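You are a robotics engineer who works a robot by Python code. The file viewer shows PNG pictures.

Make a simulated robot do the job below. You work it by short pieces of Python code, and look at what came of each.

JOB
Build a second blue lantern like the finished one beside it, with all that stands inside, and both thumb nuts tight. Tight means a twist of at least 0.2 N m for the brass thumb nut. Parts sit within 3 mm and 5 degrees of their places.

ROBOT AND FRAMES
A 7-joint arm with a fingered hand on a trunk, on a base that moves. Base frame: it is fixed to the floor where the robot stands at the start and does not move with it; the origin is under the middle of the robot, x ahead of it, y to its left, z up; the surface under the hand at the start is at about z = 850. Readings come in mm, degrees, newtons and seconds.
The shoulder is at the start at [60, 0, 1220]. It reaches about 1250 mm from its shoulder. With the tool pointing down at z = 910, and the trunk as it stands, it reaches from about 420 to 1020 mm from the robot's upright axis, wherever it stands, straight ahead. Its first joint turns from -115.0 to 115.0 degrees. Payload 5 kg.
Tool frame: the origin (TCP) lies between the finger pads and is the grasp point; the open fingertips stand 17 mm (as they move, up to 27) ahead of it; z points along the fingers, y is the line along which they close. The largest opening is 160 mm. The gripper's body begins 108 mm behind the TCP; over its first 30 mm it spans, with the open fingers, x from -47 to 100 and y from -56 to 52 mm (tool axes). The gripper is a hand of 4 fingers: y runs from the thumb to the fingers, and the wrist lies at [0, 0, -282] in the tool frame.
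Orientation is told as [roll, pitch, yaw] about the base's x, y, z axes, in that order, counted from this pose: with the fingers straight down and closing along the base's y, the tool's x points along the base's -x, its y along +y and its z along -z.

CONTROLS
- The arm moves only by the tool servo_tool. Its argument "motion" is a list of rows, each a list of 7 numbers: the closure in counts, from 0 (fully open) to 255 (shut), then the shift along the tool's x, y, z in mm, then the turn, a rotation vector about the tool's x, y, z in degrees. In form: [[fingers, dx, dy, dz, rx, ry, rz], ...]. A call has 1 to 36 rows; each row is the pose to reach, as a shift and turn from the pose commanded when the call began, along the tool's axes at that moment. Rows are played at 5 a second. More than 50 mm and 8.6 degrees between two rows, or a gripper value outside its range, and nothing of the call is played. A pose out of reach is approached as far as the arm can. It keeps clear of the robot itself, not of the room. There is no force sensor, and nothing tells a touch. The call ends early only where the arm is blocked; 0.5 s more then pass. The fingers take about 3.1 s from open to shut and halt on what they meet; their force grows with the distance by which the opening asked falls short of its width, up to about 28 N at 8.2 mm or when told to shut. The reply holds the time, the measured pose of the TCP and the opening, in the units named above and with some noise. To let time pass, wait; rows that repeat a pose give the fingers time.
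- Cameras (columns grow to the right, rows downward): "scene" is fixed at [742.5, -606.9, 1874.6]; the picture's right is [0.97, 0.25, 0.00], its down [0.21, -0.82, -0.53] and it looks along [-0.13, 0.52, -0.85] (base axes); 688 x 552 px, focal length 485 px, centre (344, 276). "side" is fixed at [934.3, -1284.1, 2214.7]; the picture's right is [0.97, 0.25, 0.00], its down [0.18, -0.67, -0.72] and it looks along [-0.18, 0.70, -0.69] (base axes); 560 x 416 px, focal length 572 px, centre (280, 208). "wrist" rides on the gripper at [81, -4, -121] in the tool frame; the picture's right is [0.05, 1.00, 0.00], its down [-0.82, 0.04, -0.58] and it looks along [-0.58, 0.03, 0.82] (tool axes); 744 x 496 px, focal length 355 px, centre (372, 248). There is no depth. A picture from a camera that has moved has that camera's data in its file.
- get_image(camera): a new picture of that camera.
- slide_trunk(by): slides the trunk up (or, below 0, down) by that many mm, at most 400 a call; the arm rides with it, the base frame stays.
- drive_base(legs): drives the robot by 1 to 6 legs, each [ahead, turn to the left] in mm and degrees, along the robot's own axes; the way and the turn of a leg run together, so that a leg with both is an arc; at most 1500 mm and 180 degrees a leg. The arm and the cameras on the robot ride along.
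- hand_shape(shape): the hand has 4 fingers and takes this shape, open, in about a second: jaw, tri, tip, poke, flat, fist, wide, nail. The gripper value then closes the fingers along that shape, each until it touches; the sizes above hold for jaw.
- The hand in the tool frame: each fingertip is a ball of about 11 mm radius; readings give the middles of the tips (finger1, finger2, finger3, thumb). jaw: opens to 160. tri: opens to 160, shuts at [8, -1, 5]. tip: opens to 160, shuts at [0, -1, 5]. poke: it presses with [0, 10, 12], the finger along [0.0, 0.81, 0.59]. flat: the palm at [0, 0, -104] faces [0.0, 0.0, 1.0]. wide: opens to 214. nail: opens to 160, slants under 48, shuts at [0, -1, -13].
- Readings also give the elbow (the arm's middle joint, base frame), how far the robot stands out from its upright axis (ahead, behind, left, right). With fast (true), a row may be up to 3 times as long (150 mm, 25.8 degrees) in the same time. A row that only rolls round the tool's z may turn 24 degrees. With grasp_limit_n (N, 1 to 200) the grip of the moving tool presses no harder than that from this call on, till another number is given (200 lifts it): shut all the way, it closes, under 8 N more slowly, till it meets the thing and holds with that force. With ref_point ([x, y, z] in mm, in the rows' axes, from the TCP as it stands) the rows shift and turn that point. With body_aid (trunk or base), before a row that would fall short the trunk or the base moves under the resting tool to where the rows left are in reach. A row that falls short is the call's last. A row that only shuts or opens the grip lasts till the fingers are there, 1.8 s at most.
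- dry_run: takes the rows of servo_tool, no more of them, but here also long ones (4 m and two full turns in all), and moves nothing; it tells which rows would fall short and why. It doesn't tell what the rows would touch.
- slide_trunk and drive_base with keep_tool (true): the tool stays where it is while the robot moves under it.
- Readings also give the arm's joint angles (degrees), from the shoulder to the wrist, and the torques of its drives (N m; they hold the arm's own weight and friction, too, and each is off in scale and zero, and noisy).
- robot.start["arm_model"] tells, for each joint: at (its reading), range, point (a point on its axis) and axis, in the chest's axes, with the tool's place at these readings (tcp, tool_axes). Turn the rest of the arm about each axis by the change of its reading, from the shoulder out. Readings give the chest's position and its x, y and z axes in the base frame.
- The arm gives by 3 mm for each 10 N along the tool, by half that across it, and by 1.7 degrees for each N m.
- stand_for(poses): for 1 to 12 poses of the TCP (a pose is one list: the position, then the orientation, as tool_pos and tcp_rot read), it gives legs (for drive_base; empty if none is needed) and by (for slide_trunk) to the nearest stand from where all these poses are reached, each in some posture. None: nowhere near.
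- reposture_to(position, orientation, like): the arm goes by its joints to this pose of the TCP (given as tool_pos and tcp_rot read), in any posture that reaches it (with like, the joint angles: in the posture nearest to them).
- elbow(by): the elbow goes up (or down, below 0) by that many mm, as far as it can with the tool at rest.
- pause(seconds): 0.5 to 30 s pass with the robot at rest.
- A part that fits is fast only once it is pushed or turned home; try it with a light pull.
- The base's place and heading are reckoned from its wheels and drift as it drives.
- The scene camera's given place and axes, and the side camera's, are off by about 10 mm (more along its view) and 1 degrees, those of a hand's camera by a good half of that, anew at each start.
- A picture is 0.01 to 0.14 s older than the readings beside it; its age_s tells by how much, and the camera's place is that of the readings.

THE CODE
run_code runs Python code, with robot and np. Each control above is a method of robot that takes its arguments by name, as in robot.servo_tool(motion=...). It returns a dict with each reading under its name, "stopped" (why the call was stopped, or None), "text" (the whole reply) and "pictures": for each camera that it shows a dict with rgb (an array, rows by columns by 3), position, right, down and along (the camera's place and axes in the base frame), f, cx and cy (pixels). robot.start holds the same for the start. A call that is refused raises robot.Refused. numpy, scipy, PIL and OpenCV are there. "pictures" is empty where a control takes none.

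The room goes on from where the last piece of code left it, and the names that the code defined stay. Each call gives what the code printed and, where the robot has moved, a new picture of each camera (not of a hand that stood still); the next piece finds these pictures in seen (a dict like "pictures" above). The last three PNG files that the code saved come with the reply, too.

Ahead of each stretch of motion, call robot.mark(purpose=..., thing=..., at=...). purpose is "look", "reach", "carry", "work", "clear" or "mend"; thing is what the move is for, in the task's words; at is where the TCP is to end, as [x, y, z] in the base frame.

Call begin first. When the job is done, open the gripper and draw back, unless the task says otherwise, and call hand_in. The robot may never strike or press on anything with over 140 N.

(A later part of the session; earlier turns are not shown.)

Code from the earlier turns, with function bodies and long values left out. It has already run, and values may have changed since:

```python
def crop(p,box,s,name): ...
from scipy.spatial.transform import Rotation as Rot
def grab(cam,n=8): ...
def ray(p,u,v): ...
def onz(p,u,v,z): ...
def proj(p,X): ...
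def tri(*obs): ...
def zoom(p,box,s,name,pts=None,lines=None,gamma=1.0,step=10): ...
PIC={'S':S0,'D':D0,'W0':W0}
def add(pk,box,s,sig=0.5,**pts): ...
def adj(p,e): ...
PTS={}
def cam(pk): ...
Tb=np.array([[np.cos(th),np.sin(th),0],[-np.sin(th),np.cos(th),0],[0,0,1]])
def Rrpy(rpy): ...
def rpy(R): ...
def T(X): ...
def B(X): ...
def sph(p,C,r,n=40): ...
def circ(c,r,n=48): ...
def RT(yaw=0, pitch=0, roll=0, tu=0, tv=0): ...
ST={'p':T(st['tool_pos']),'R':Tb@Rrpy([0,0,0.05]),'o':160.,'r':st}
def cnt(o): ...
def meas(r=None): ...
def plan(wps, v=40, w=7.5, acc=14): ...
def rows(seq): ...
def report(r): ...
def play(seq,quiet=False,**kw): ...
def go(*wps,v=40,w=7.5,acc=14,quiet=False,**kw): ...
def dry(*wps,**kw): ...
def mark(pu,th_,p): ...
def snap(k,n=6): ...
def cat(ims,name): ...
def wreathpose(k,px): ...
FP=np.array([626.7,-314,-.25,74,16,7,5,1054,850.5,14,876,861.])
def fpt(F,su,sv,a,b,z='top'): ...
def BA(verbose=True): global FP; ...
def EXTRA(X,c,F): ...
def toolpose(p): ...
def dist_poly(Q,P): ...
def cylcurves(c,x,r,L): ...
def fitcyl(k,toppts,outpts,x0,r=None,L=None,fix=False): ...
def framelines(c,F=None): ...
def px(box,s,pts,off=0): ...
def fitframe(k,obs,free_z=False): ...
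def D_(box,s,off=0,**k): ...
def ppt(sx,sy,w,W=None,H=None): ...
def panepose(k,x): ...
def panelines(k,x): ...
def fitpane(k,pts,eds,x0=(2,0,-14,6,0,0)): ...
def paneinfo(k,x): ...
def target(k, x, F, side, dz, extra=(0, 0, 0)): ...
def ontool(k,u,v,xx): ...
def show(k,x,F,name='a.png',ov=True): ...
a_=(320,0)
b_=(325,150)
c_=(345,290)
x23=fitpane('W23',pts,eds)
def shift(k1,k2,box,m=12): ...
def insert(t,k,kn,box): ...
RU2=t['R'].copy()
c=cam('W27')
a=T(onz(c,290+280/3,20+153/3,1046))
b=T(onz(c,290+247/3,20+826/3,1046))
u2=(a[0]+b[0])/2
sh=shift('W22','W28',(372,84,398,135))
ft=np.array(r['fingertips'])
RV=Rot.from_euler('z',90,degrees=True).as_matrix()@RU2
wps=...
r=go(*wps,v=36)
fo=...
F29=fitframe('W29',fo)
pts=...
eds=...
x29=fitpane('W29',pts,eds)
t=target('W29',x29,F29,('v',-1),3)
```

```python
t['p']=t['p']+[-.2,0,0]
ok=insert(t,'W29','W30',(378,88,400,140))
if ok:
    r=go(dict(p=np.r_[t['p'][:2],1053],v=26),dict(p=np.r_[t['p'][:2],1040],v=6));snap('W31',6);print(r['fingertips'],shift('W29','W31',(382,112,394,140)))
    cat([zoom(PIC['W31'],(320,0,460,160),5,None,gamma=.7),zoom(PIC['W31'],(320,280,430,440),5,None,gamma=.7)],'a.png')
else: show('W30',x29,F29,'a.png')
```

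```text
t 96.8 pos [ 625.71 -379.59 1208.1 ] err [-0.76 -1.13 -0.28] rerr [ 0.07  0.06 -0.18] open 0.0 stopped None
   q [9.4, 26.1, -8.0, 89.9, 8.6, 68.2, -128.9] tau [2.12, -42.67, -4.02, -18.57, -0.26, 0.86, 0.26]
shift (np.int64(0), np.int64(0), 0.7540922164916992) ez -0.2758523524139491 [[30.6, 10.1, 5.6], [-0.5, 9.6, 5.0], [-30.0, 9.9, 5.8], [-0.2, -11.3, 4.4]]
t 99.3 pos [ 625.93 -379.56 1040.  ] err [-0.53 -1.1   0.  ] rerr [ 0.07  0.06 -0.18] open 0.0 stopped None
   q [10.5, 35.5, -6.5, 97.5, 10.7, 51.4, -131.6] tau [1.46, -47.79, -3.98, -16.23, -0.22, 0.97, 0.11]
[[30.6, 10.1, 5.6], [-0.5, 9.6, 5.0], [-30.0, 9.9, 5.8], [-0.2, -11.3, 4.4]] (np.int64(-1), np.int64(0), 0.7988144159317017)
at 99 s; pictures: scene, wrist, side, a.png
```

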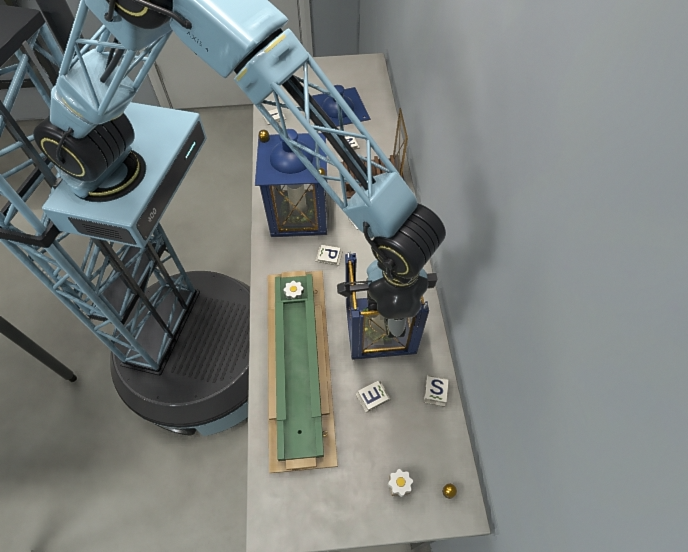

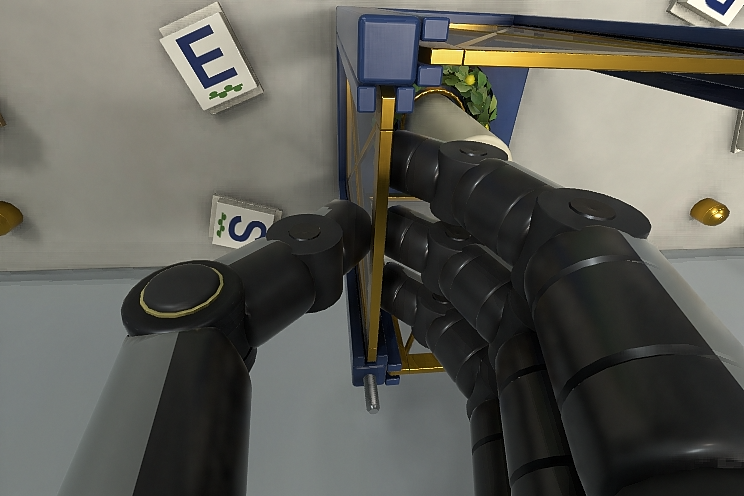

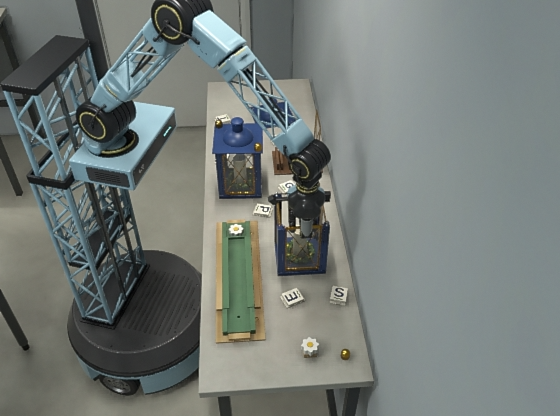

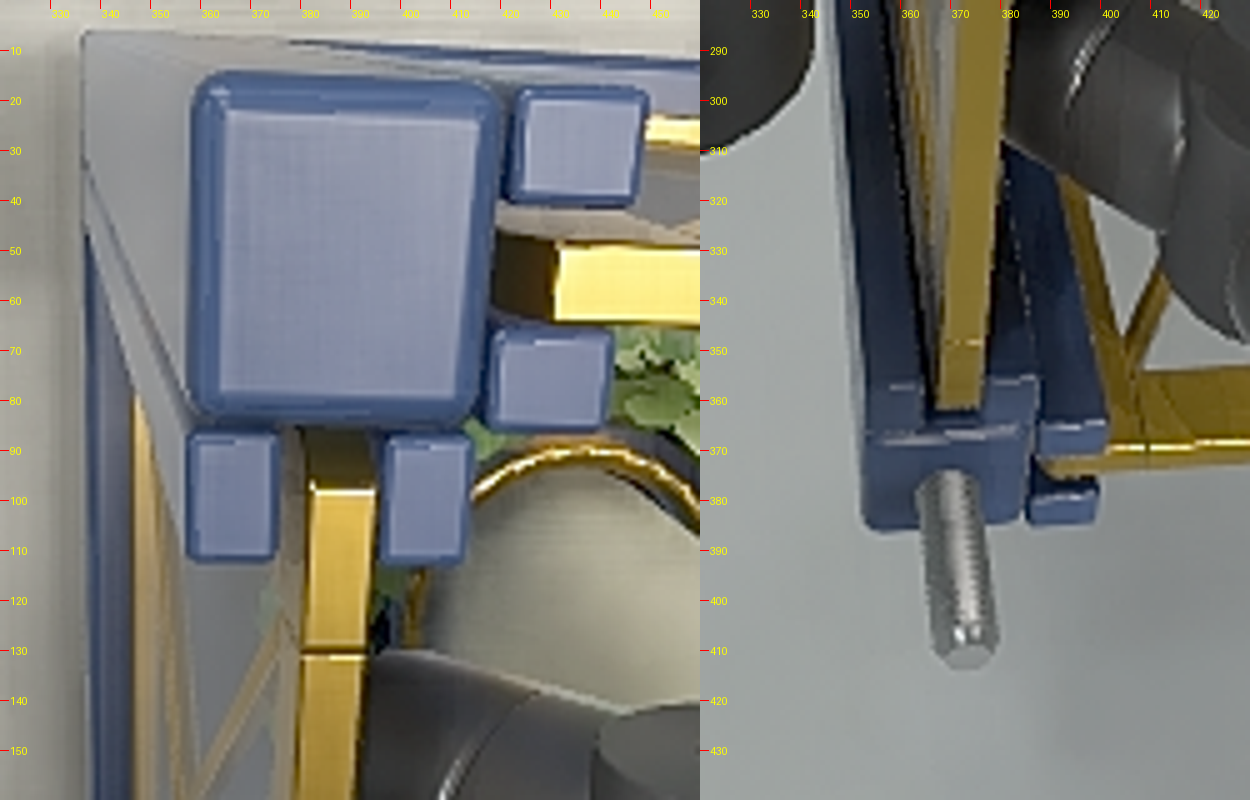

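```python
RV3=t['R'].copy();P3=t['p'].copy()
mark('clear','pane',[626,-383,1100])
r=play([(ST['p'],ST['R'],16)]);snap('W32',6)
mark('reach','pane',[730,161,1033])
wps=[dict(p=[626.5,-381,1065],v=18),dict(p=[626.5,-378,1115],r=25),dict(p=[695,60,1110],r=60,R=RT(-90.6,tv=-18),o=13),dict(p=[722,161.5,1100],r=20),dict(p=[730,161.5,1070])]
dry(*wps);r=go(*wps);snap('W33',6);print(r['fingertips'])
c=cam('W33');zoom(PIC['W33'],(250,20,600,360),3,'b.png',gamma=.8,step=20,pts=proj(c,[PTS[n] for n in['p4n','p4f','kFL','kBL']]))
S33=grab('scene');D33=grab('side')
wl=lambda c_:[proj(c_,np.array([[789,161,z] for z in(850,1300)])@Tb)]
cat([zoom(S33,(350,20,440,170),6,None,lines=wl(cam('S'))),zoom(D33,(270,30,350,150),7,None,lines=wl(cam('D')))],'a.png')
```

```text
t 100.7 pos [ 626.02 -379.59 1039.9 ] err [-0.44 -1.14 -0.1 ] rerr [ 0.07  0.06 -0.18] open 18.2 stopped None
   q [10.5, 35.5, -6.5, 97.5, 10.6, 51.4, -131.6] tau [0.89, -45.95, -4.25, -15.69, -0.22, 0.71, 0.11]
21 every row is in reach
fingertips at the last pose, as now bent (base frame): [[647.0, 424.0, 1070.0], [657.0, 396.0, 1070.0], [666.0, 367.0, 1070.0], [620.0, 384.0, 1059.0]]
t 105.5 pos [ 729.41  160.26 1069.8 ] err [-0.59 -1.24 -0.2 ] rerr [ 0.02  0.2  -0.13] open 15.2 stopped None
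   q [-55.7, 29.2, -24.8, 109.6, 15.2, 26.9, 4.7] tau [1.03, -41.05, -6.95, -16.03, -0.37, -0.36, 0.19]
[[30.4, 17.2, 6.1], [-0.1, 16.9, 5.9], [-30.8, 17.2, 5.8], [-0.3, -19.1, 4.1]]
at 106 s; pictures: scene, wrist, side, b.png, a.png
```

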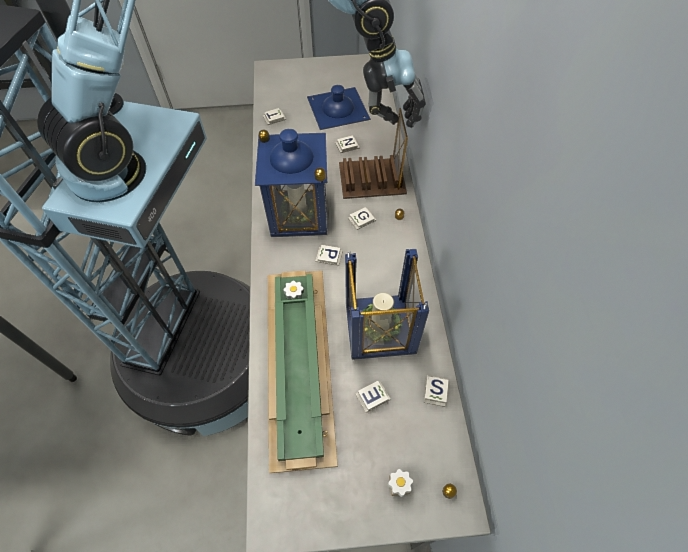

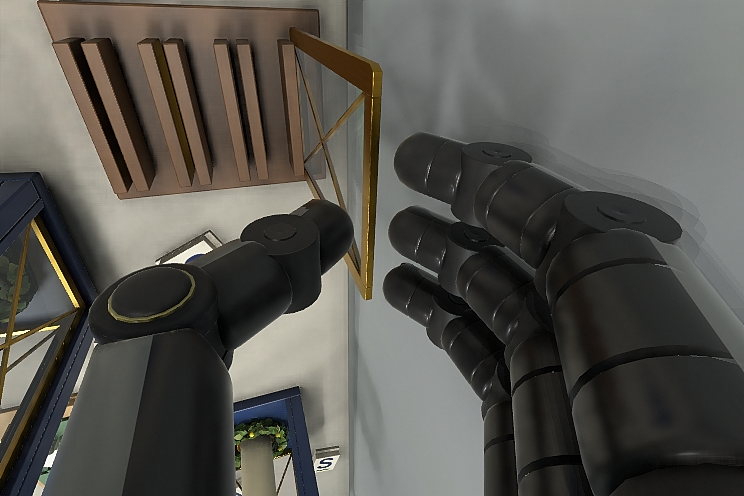

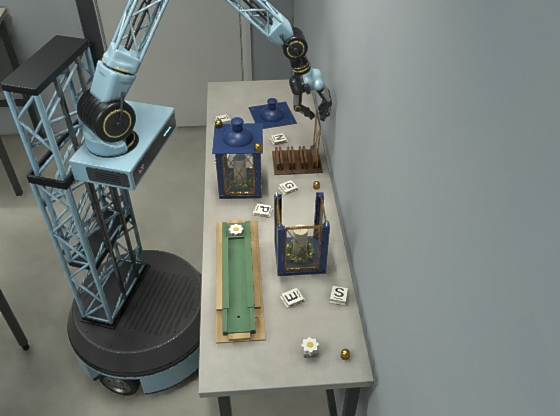

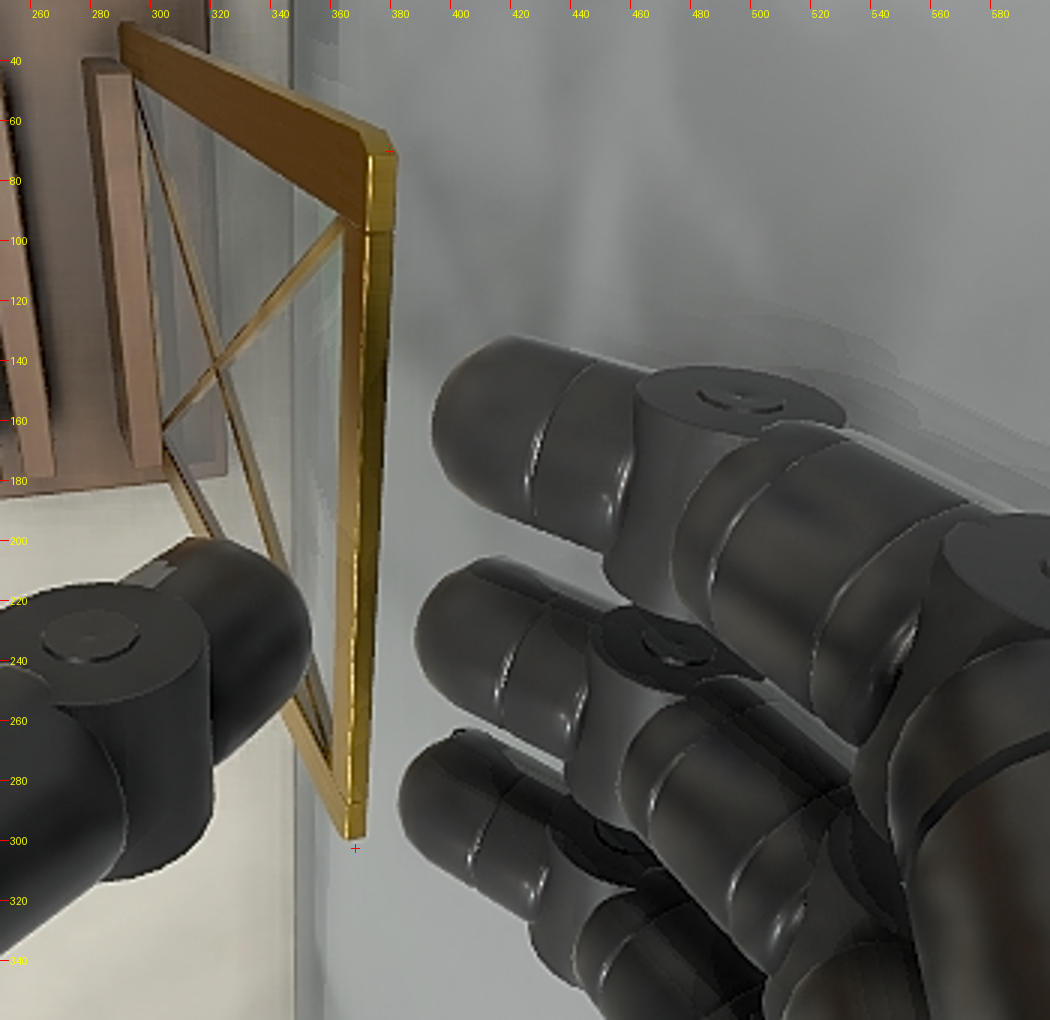

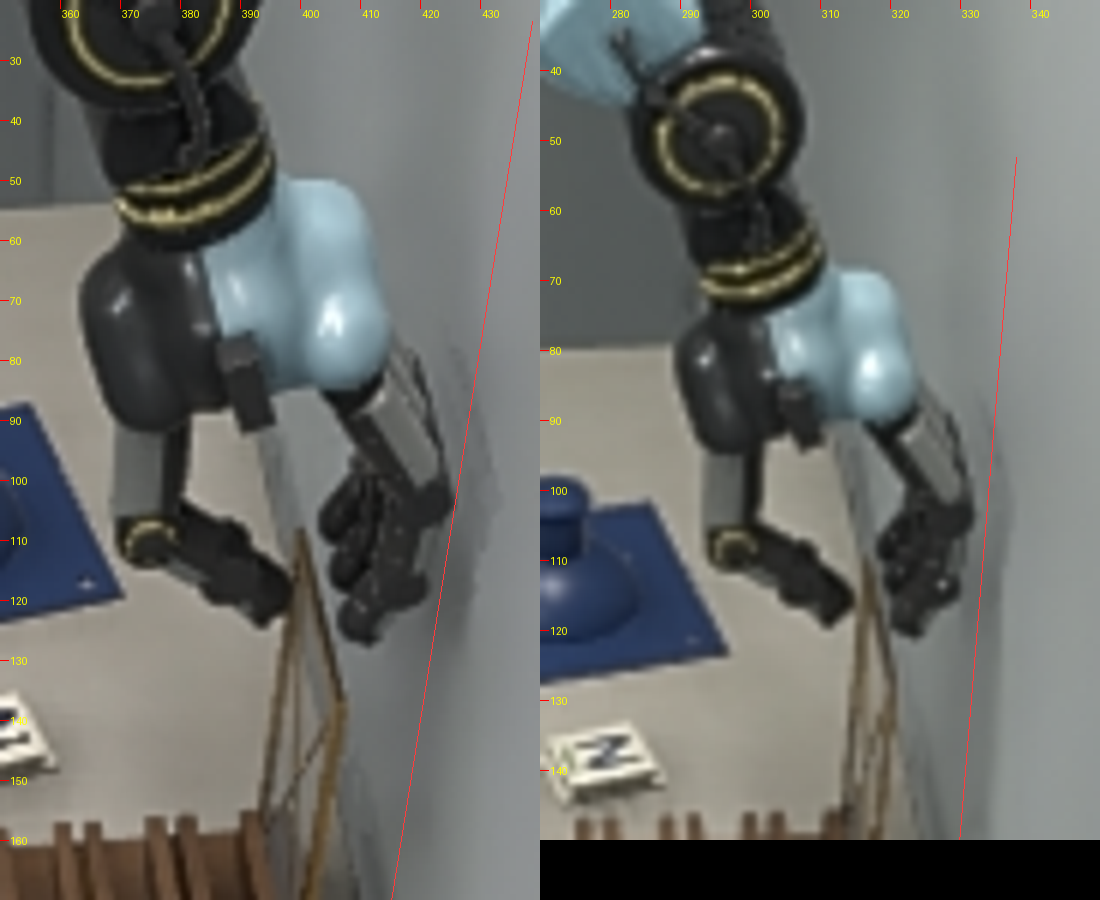

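```python
def onv(c,u,v,vv):
    o=T(c['position']);d=T(ray(c,u,v));return o+d*(vv-o[1])/d[1]
print(onv(cam('S'),425,104,120),onv(cam('D'),332,104,120),onv(cam('S'),421,119,120))
c=cam('W33');a=T(onz(c,250+384/3,20+154/3,1046));b=T(onz(c,250+354/3,20+838/3,1046));print(a,b,toolpose(PIC['W33'])[0])
print('table edge',T(onz(c,348,100,850.6)),T(onz(c,349,300,850.6)),'shadow',T(onz(c,250+368/3,25,850.6)),T(onz(c,250+327/3,340,850.6)))
zoom(PIC['W33'],(300,0,744,496),2,'a.png',gamma=1.5,step=20)
```

```text
[ 774.87  120.   1129.97] [ 774.92  120.   1130.68] [ 770.84  120.   1086.59]
[ 737.61  216.62 1046.  ] [ 736.73  104.86 1046.  ] [ 730.06  159.75 1069.02]
table edge [779.2  162.52 850.6 ] [778.63 -84.14 850.6 ] shadow [800.79 220.44 850.6 ] [ 793.14 -167.05  850.6 ]
at 106 s; pictures: a.png
```

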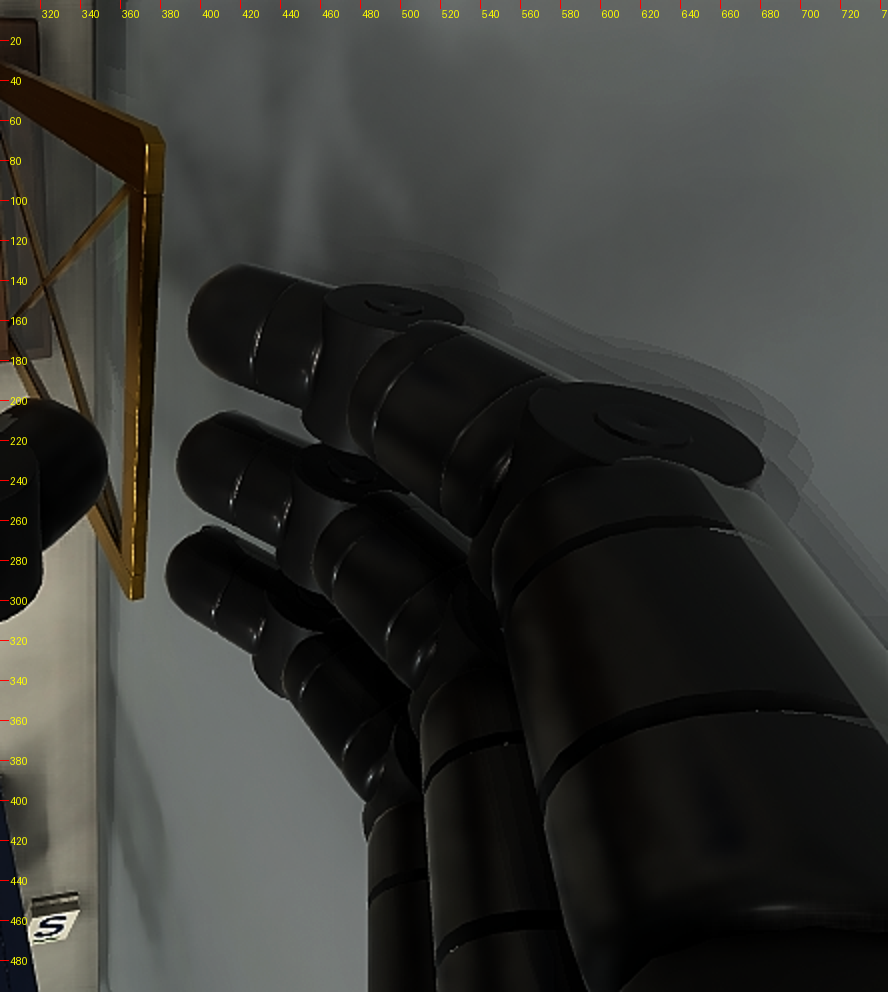

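```python
r=go(dict(p=[735.3,161.5,1043],v=12,r=4),dict(p=[728.5,161.5,1033],R=RT(-90.5,tv=-10),v=5),w=3)
r=play([(np.array([729.5,161.5,1032.5]),ST['R'],3)]+[(np.array([730,161.5,1032.5]),ST['R'],0)]*4);print(r['fingertips']);snap('W34')
zoom(PIC['W34'],(250,20,500,400),3,'a.png',gamma=.8,step=20,pts=proj(cam('W34'),[PTS[n] for n in['kFL','kBL']]))
```

```text
t 107.4 pos [ 728.21  160.46 1031.8 ] err [-0.29 -1.04 -1.2 ] rerr [ 0.01 -0.2  -0.21] open 15.2 stopped None
   q [-51.8, 34.0, -21.8, 105.0, 16.6, 34.1, 3.2] tau [1.94, -44.01, -7.46, -15.78, -0.33, 0.08, 0.1]
t 108.9 pos [ 729.76  160.03 1031.8 ] err [-0.24 -1.47 -0.7 ] rerr [-0.09 -0.2  -0.21] open 1.8 stopped None
   q [-51.8, 34.1, -21.8, 104.8, 16.5, 34.1, 3.2] tau [0.28, -44.89, -6.67, -17.0, -0.48, -0.02, 0.19]
[[29.4, 8.6, 4.5], [-1.0, 8.3, 6.0], [-30.6, 7.9, 6.5], [0.3, -12.4, 2.5]]
at 109 s; pictures: scene, wrist, side, a.png
```

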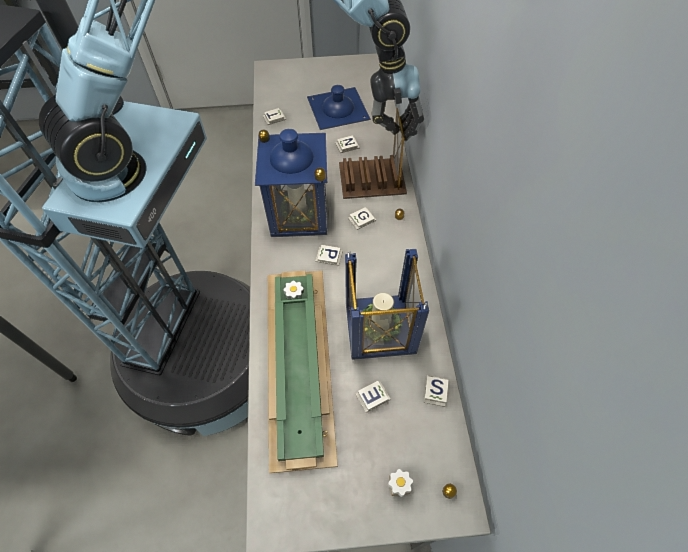

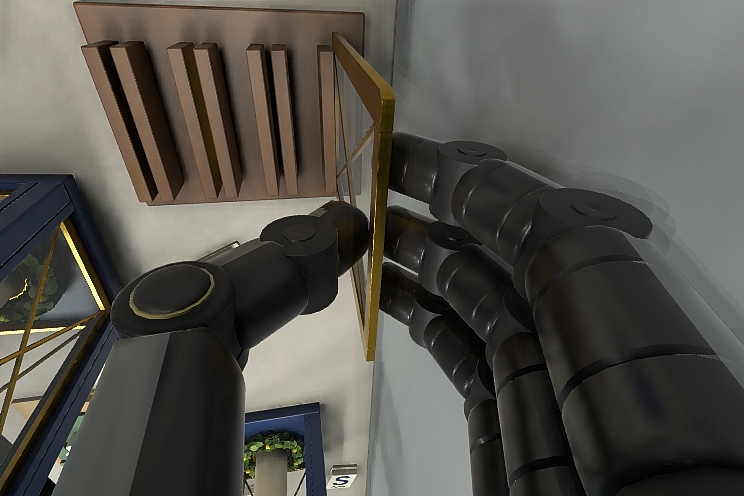

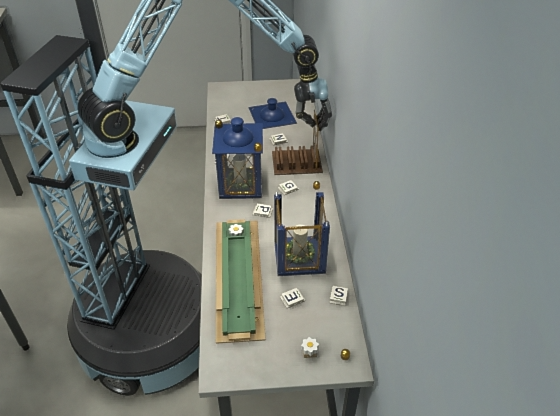

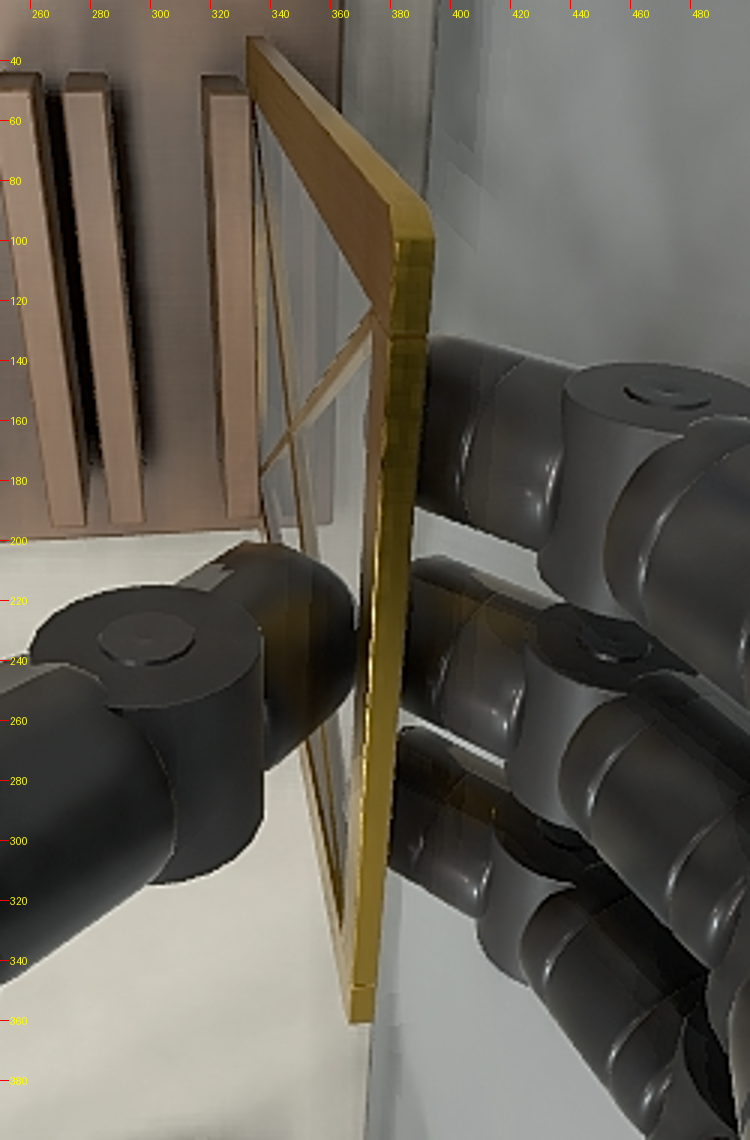

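```python
RV4=Rot.from_euler('x',.8,degrees=True).as_matrix()@RV3
mark('carry','pane',[626.5,-244.8,1040])
wps=[dict(p=[729,161.5,1075],v=16,r=15),dict(p=[670,125,1200],r=60),dict(p=[627,-160,1272],r=50,R=RV4),dict(p=[626.7,-244.8,1266],r=8),dict(p=[626.7,-244.8,1240],v=14)]
dry(*wps,v=36);r=go(*wps,v=36)
snap('W35',16);print(r['fingertips'])
show('W35',x29,F29,'a.png',False);show('W35',x29,F29,'b.png')
zoom(PIC['W35'],(345,290,395,370),8,'c.png',gamma=.7)
```

```text
25 every row is in reach
fingertips at the last pose, as now bent (base frame): [[641.0, -29.0, 1236.0], [669.0, -19.0, 1235.0], [698.0, -11.0, 1234.0], [676.0, -40.0, 1235.0]]
t 114.3 pos [ 625.07 -245.69 1239.3 ] err [-1.63 -0.89 -0.7 ] rerr [0.17 0.16 0.01] open 2.2 stopped None
   q [-14.4, 19.2, -24.9, 98.0, 14.7, 68.9, -124.2] tau [0.99, -37.93, -6.22, -18.34, -0.23, 0.6, 0.16]
[[29.4, 8.6, 4.5], [-1.0, 8.3, 6.0], [-30.6, 7.9, 6.5], [0.3, -12.4, 2.5]]
at 114 s; pictures: scene, wrist, side, a.png, b.png, c.png
```

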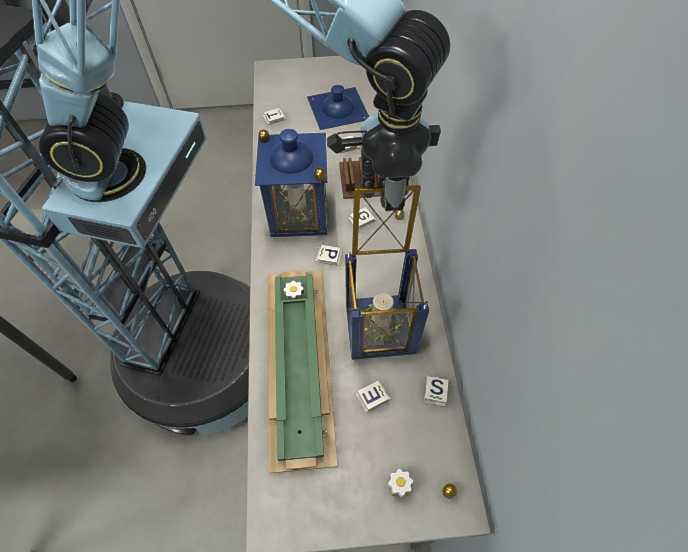

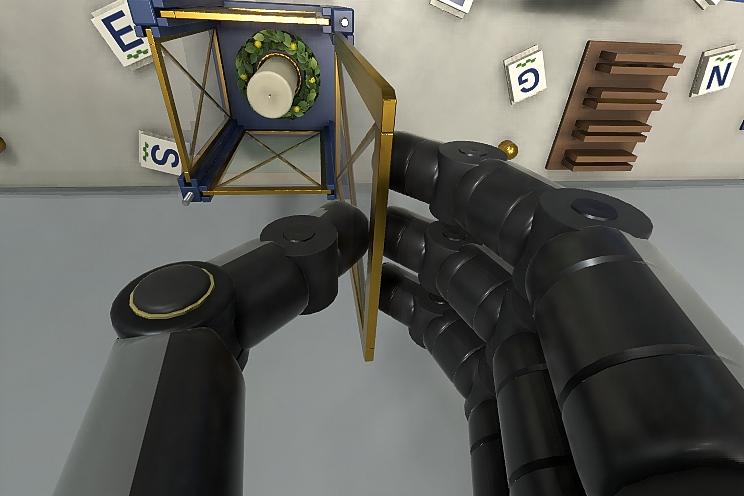

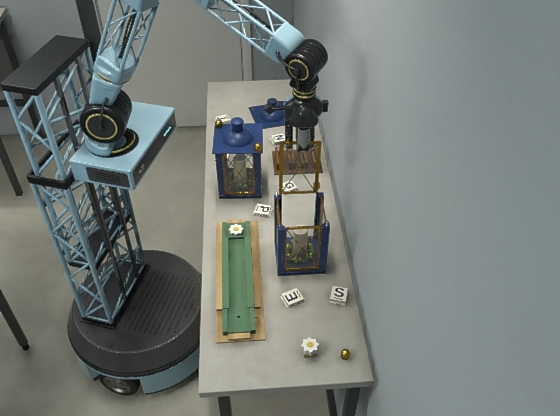

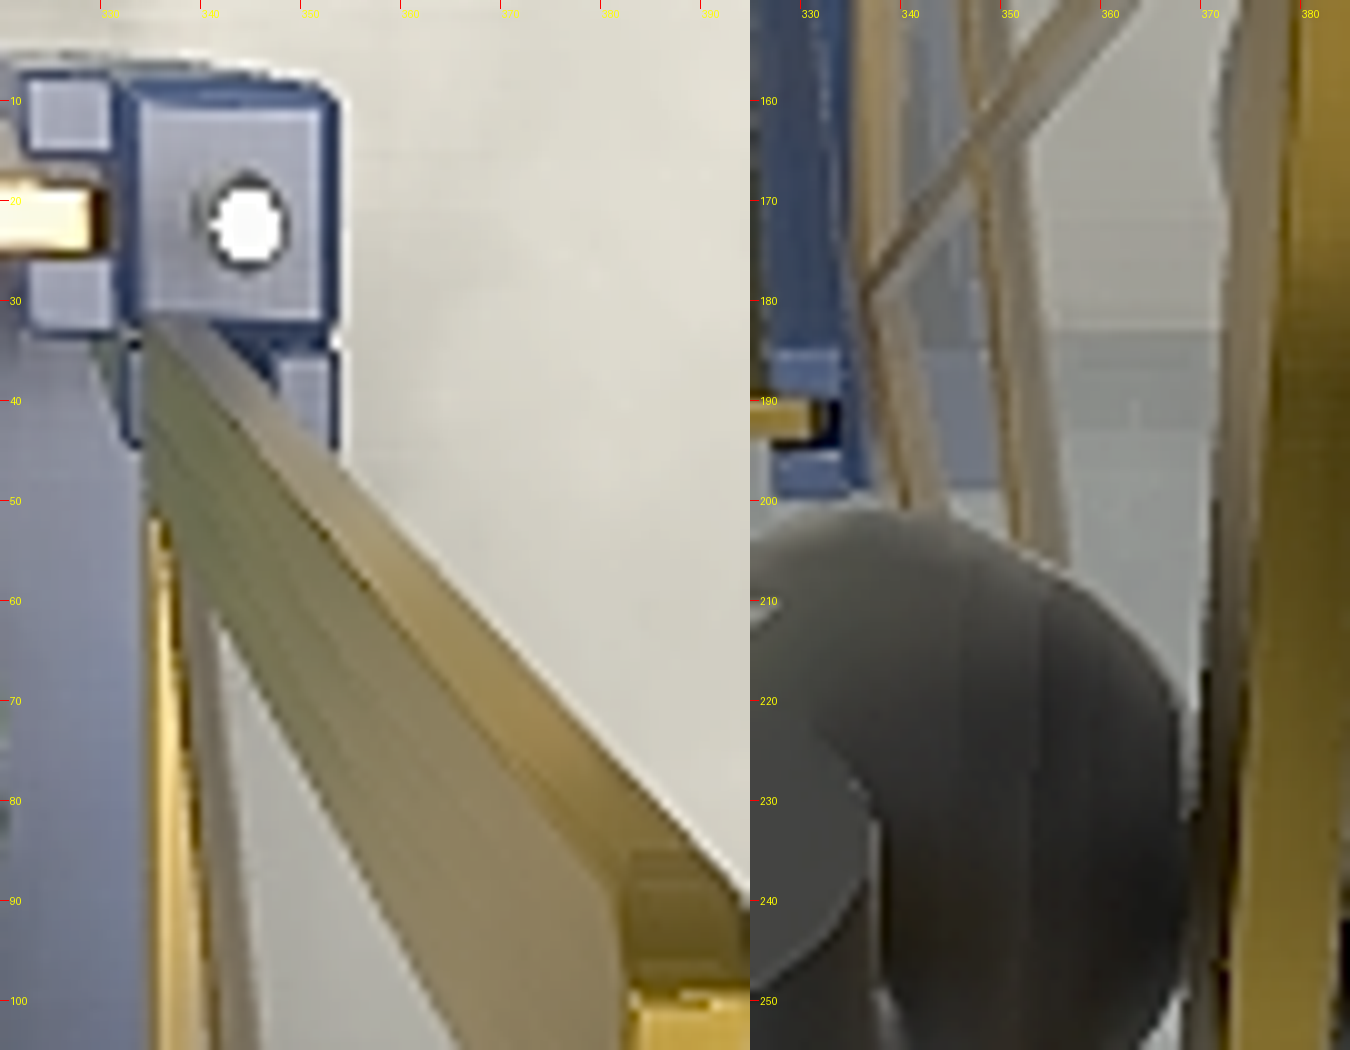

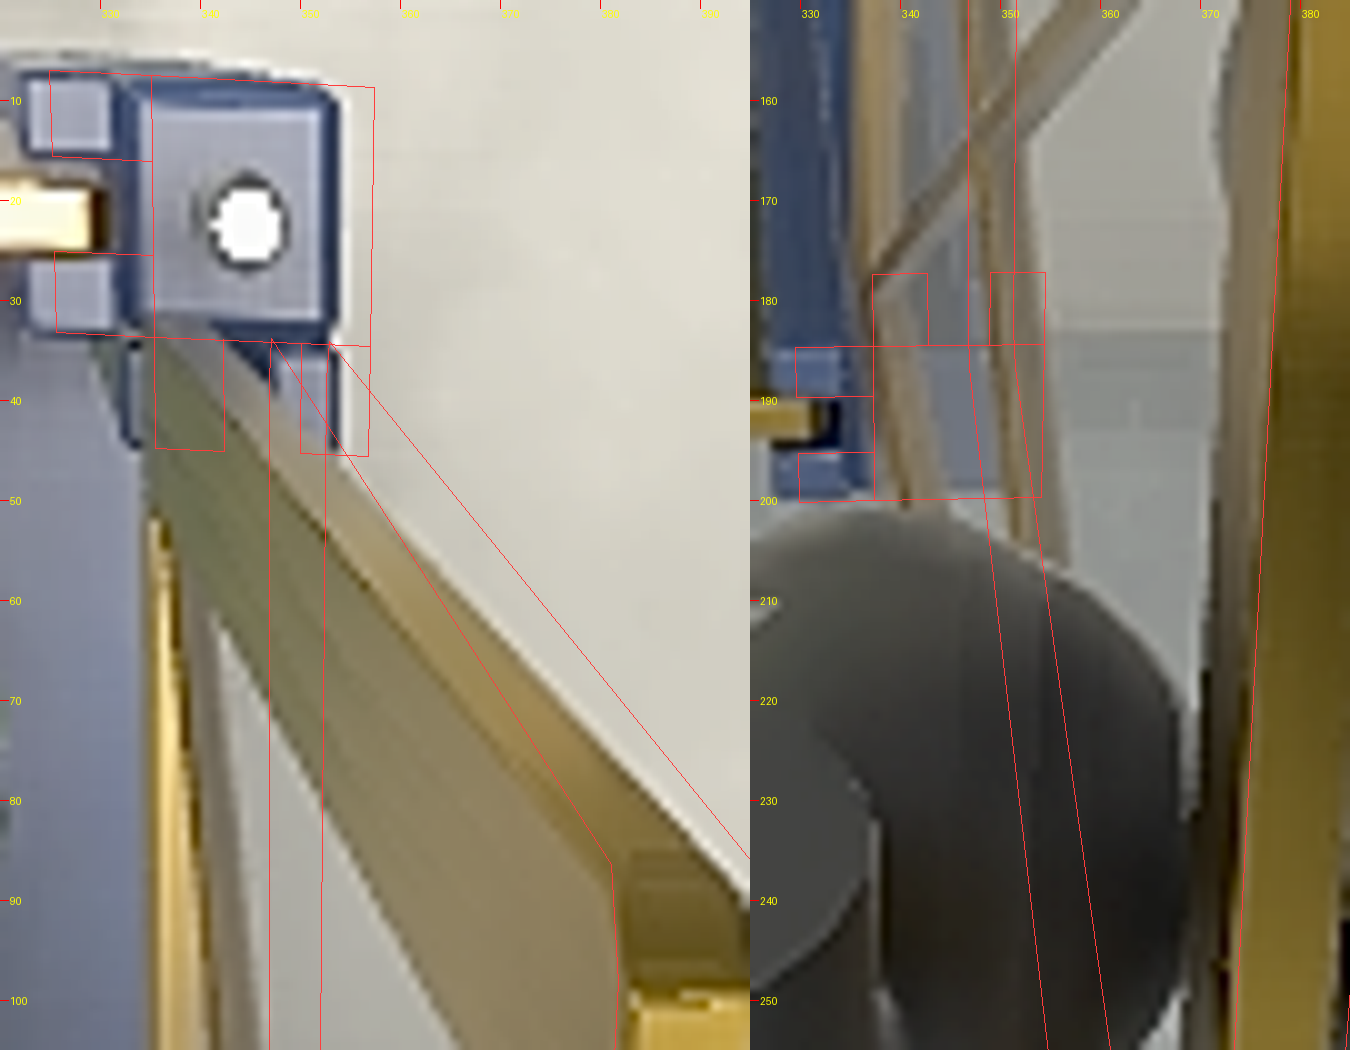

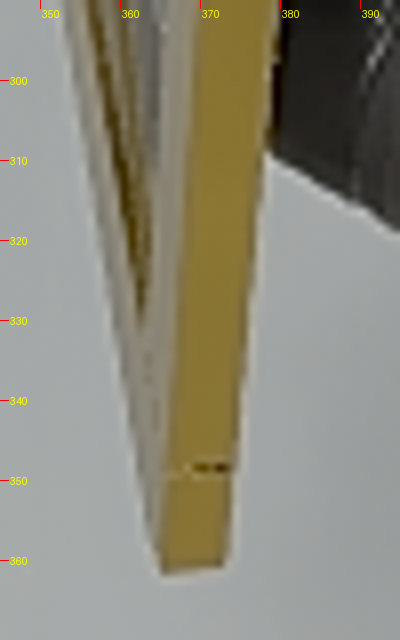

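```python
fo={**D_(a_,10,tBL=(345,86),BL_0_l=(21,68),BL_t_l=(23,155),BL_c_l=(27,335),BL_l_0=(339,453),BL_l_c=(125,448),studBL=(247,224)),
**D_(b_,10,750,BR_0_l=(772,500),BR_t_l=(770,450),BR_c_l=(768,346),BR_0_c=(848,499))}
F35=fitframe('W35',fo)
pts=[((1,-1,'b'),px(a_,10,(146,313))[0]),((1,1,'b'),px(a_,10,(203,316))[0]),((1,-1,'T'),px(a_,10,(628,988))[0]),((1,-1,'t'),px(a_,10,(615,880))[0]),((-1,-1,'T'),px(c_,8,(161,575))[0]),((-1,1,'T'),px(c_,8,(228,568))[0])]
eds={'botL':np.r_[px(a_,10,[(143,480),(144,700),(145,1000)]),px(b_,10,[(851,100),(852,220)],750)],'farL':np.r_[px(b_,10,[(861,380),(884,490)],750),px(c_,8,[(88,150),(132,400)])],'topR':px(c_,8,[(267,150),(248,350)]),'nearR':px(a_,10,[(370,487),(620,760)]),'nearL':px(a_,10,[(310,520),(440,680)])}
x35=fitpane('W35',pts,eds);paneinfo('W35',x35)
t=target('W35',x35,F35,('v',1),3.5);print(t['p']-ST['p'])
show('W35',x35,F35,'b.png')
```

```text
W35 frame [ 626.87 -314.74   -0.28 1055.63] rms 0.1442151945079161
W35 pane [  0.47   1.12 -16.07   8.23   0.07   0.46 116.04 190.11] sd [0.29 0.09 0.41 0.05 0.07 0.09 0.4  0.71] 
  res [-0.39  0.2  -0.19  0.16 -1.58  2.52 -0.98  0.17  0.14 -0.3   0.98 -0.26 -0.    0.19  0.55  0.27  0.27  0.3   1.54  0.66  1.62  0.31  0.84  0.4
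 -2.42 -0.66 -0.96  0.11  0.15]
top [ 625.95 -247.81 1255.79] bottom [ 623.98 -253.08 1065.77] corners [ 565.96 -252.59 1066.35] [ 682.   -253.57 1065.18] down [ -0.59  -1.59 -57.27] xdir [-57.29   0.49   0.58]
foot off [-3.22 -5.19 10.14] turn [ 1.59 -0.59  0.2 ]
[ 1.41  0.37 -6.53]
at 114 s; pictures: b.png
```

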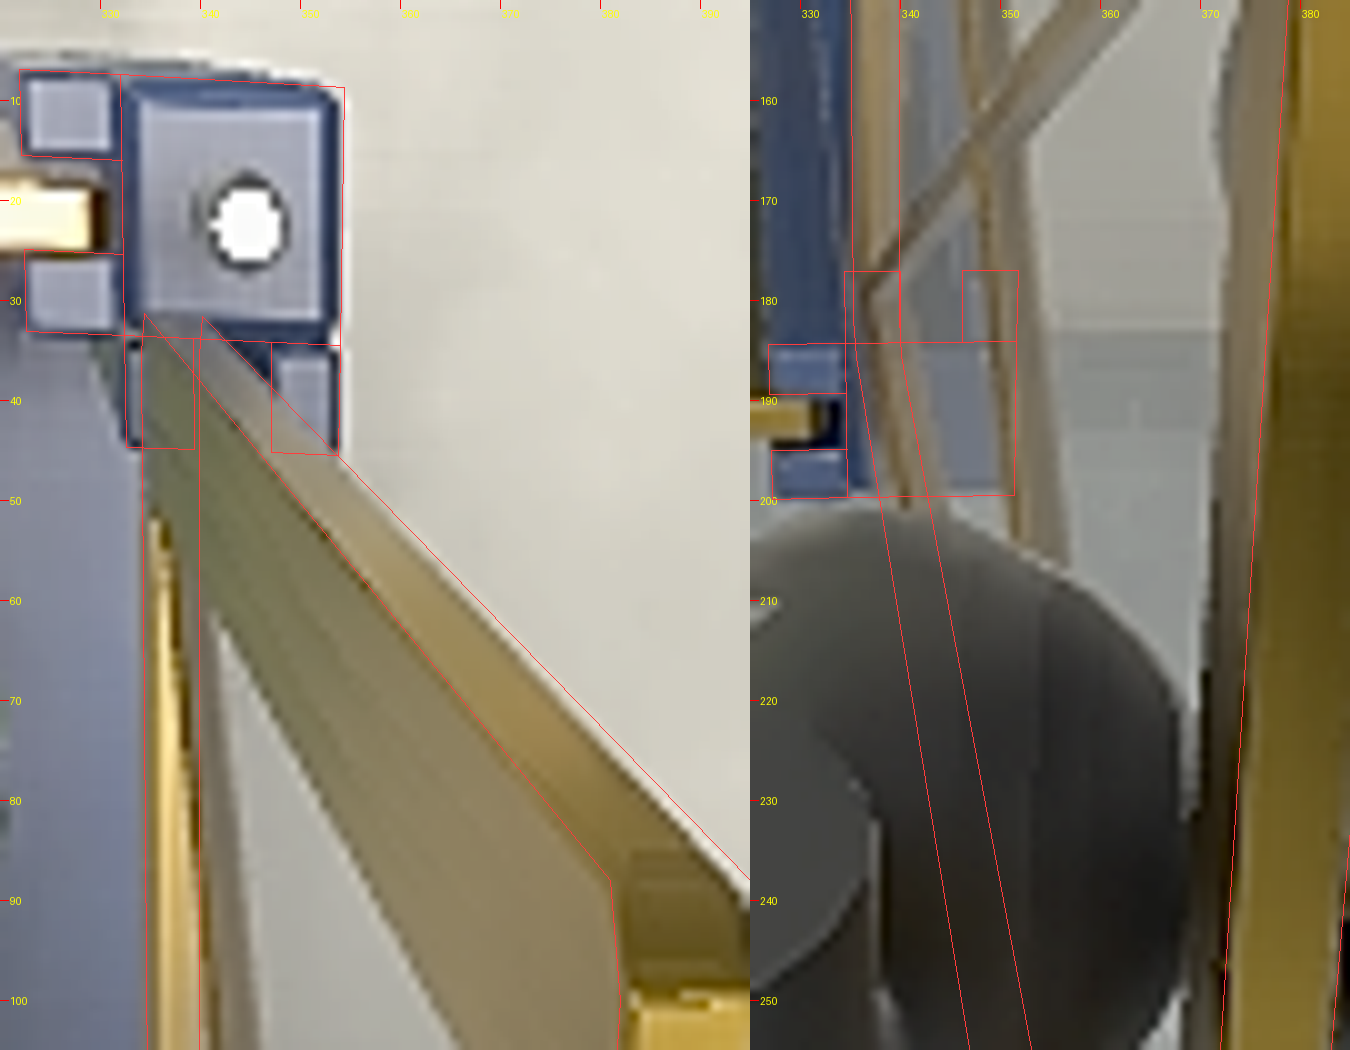

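```python
r=go(dict(t,v=4),w=1);snap('W36',16)
show('W36',x35,F35,'a.png',False);show('W36',x35,F35,'b.png')
```

```text
t 115.6 pos [ 628.29 -245.53 1233.  ] err [ 0.18 -1.1  -0.47] rerr [-0.02  0.15 -0.1 ] open 2.2 stopped None
   q [-13.4, 19.8, -24.4, 98.2, 16.4, 68.6, -125.6] tau [2.01, -37.21, -5.42, -18.3, 0.07, 0.66, 0.02]
at 116 s; pictures: scene, wrist, side, a.png, b.png
```

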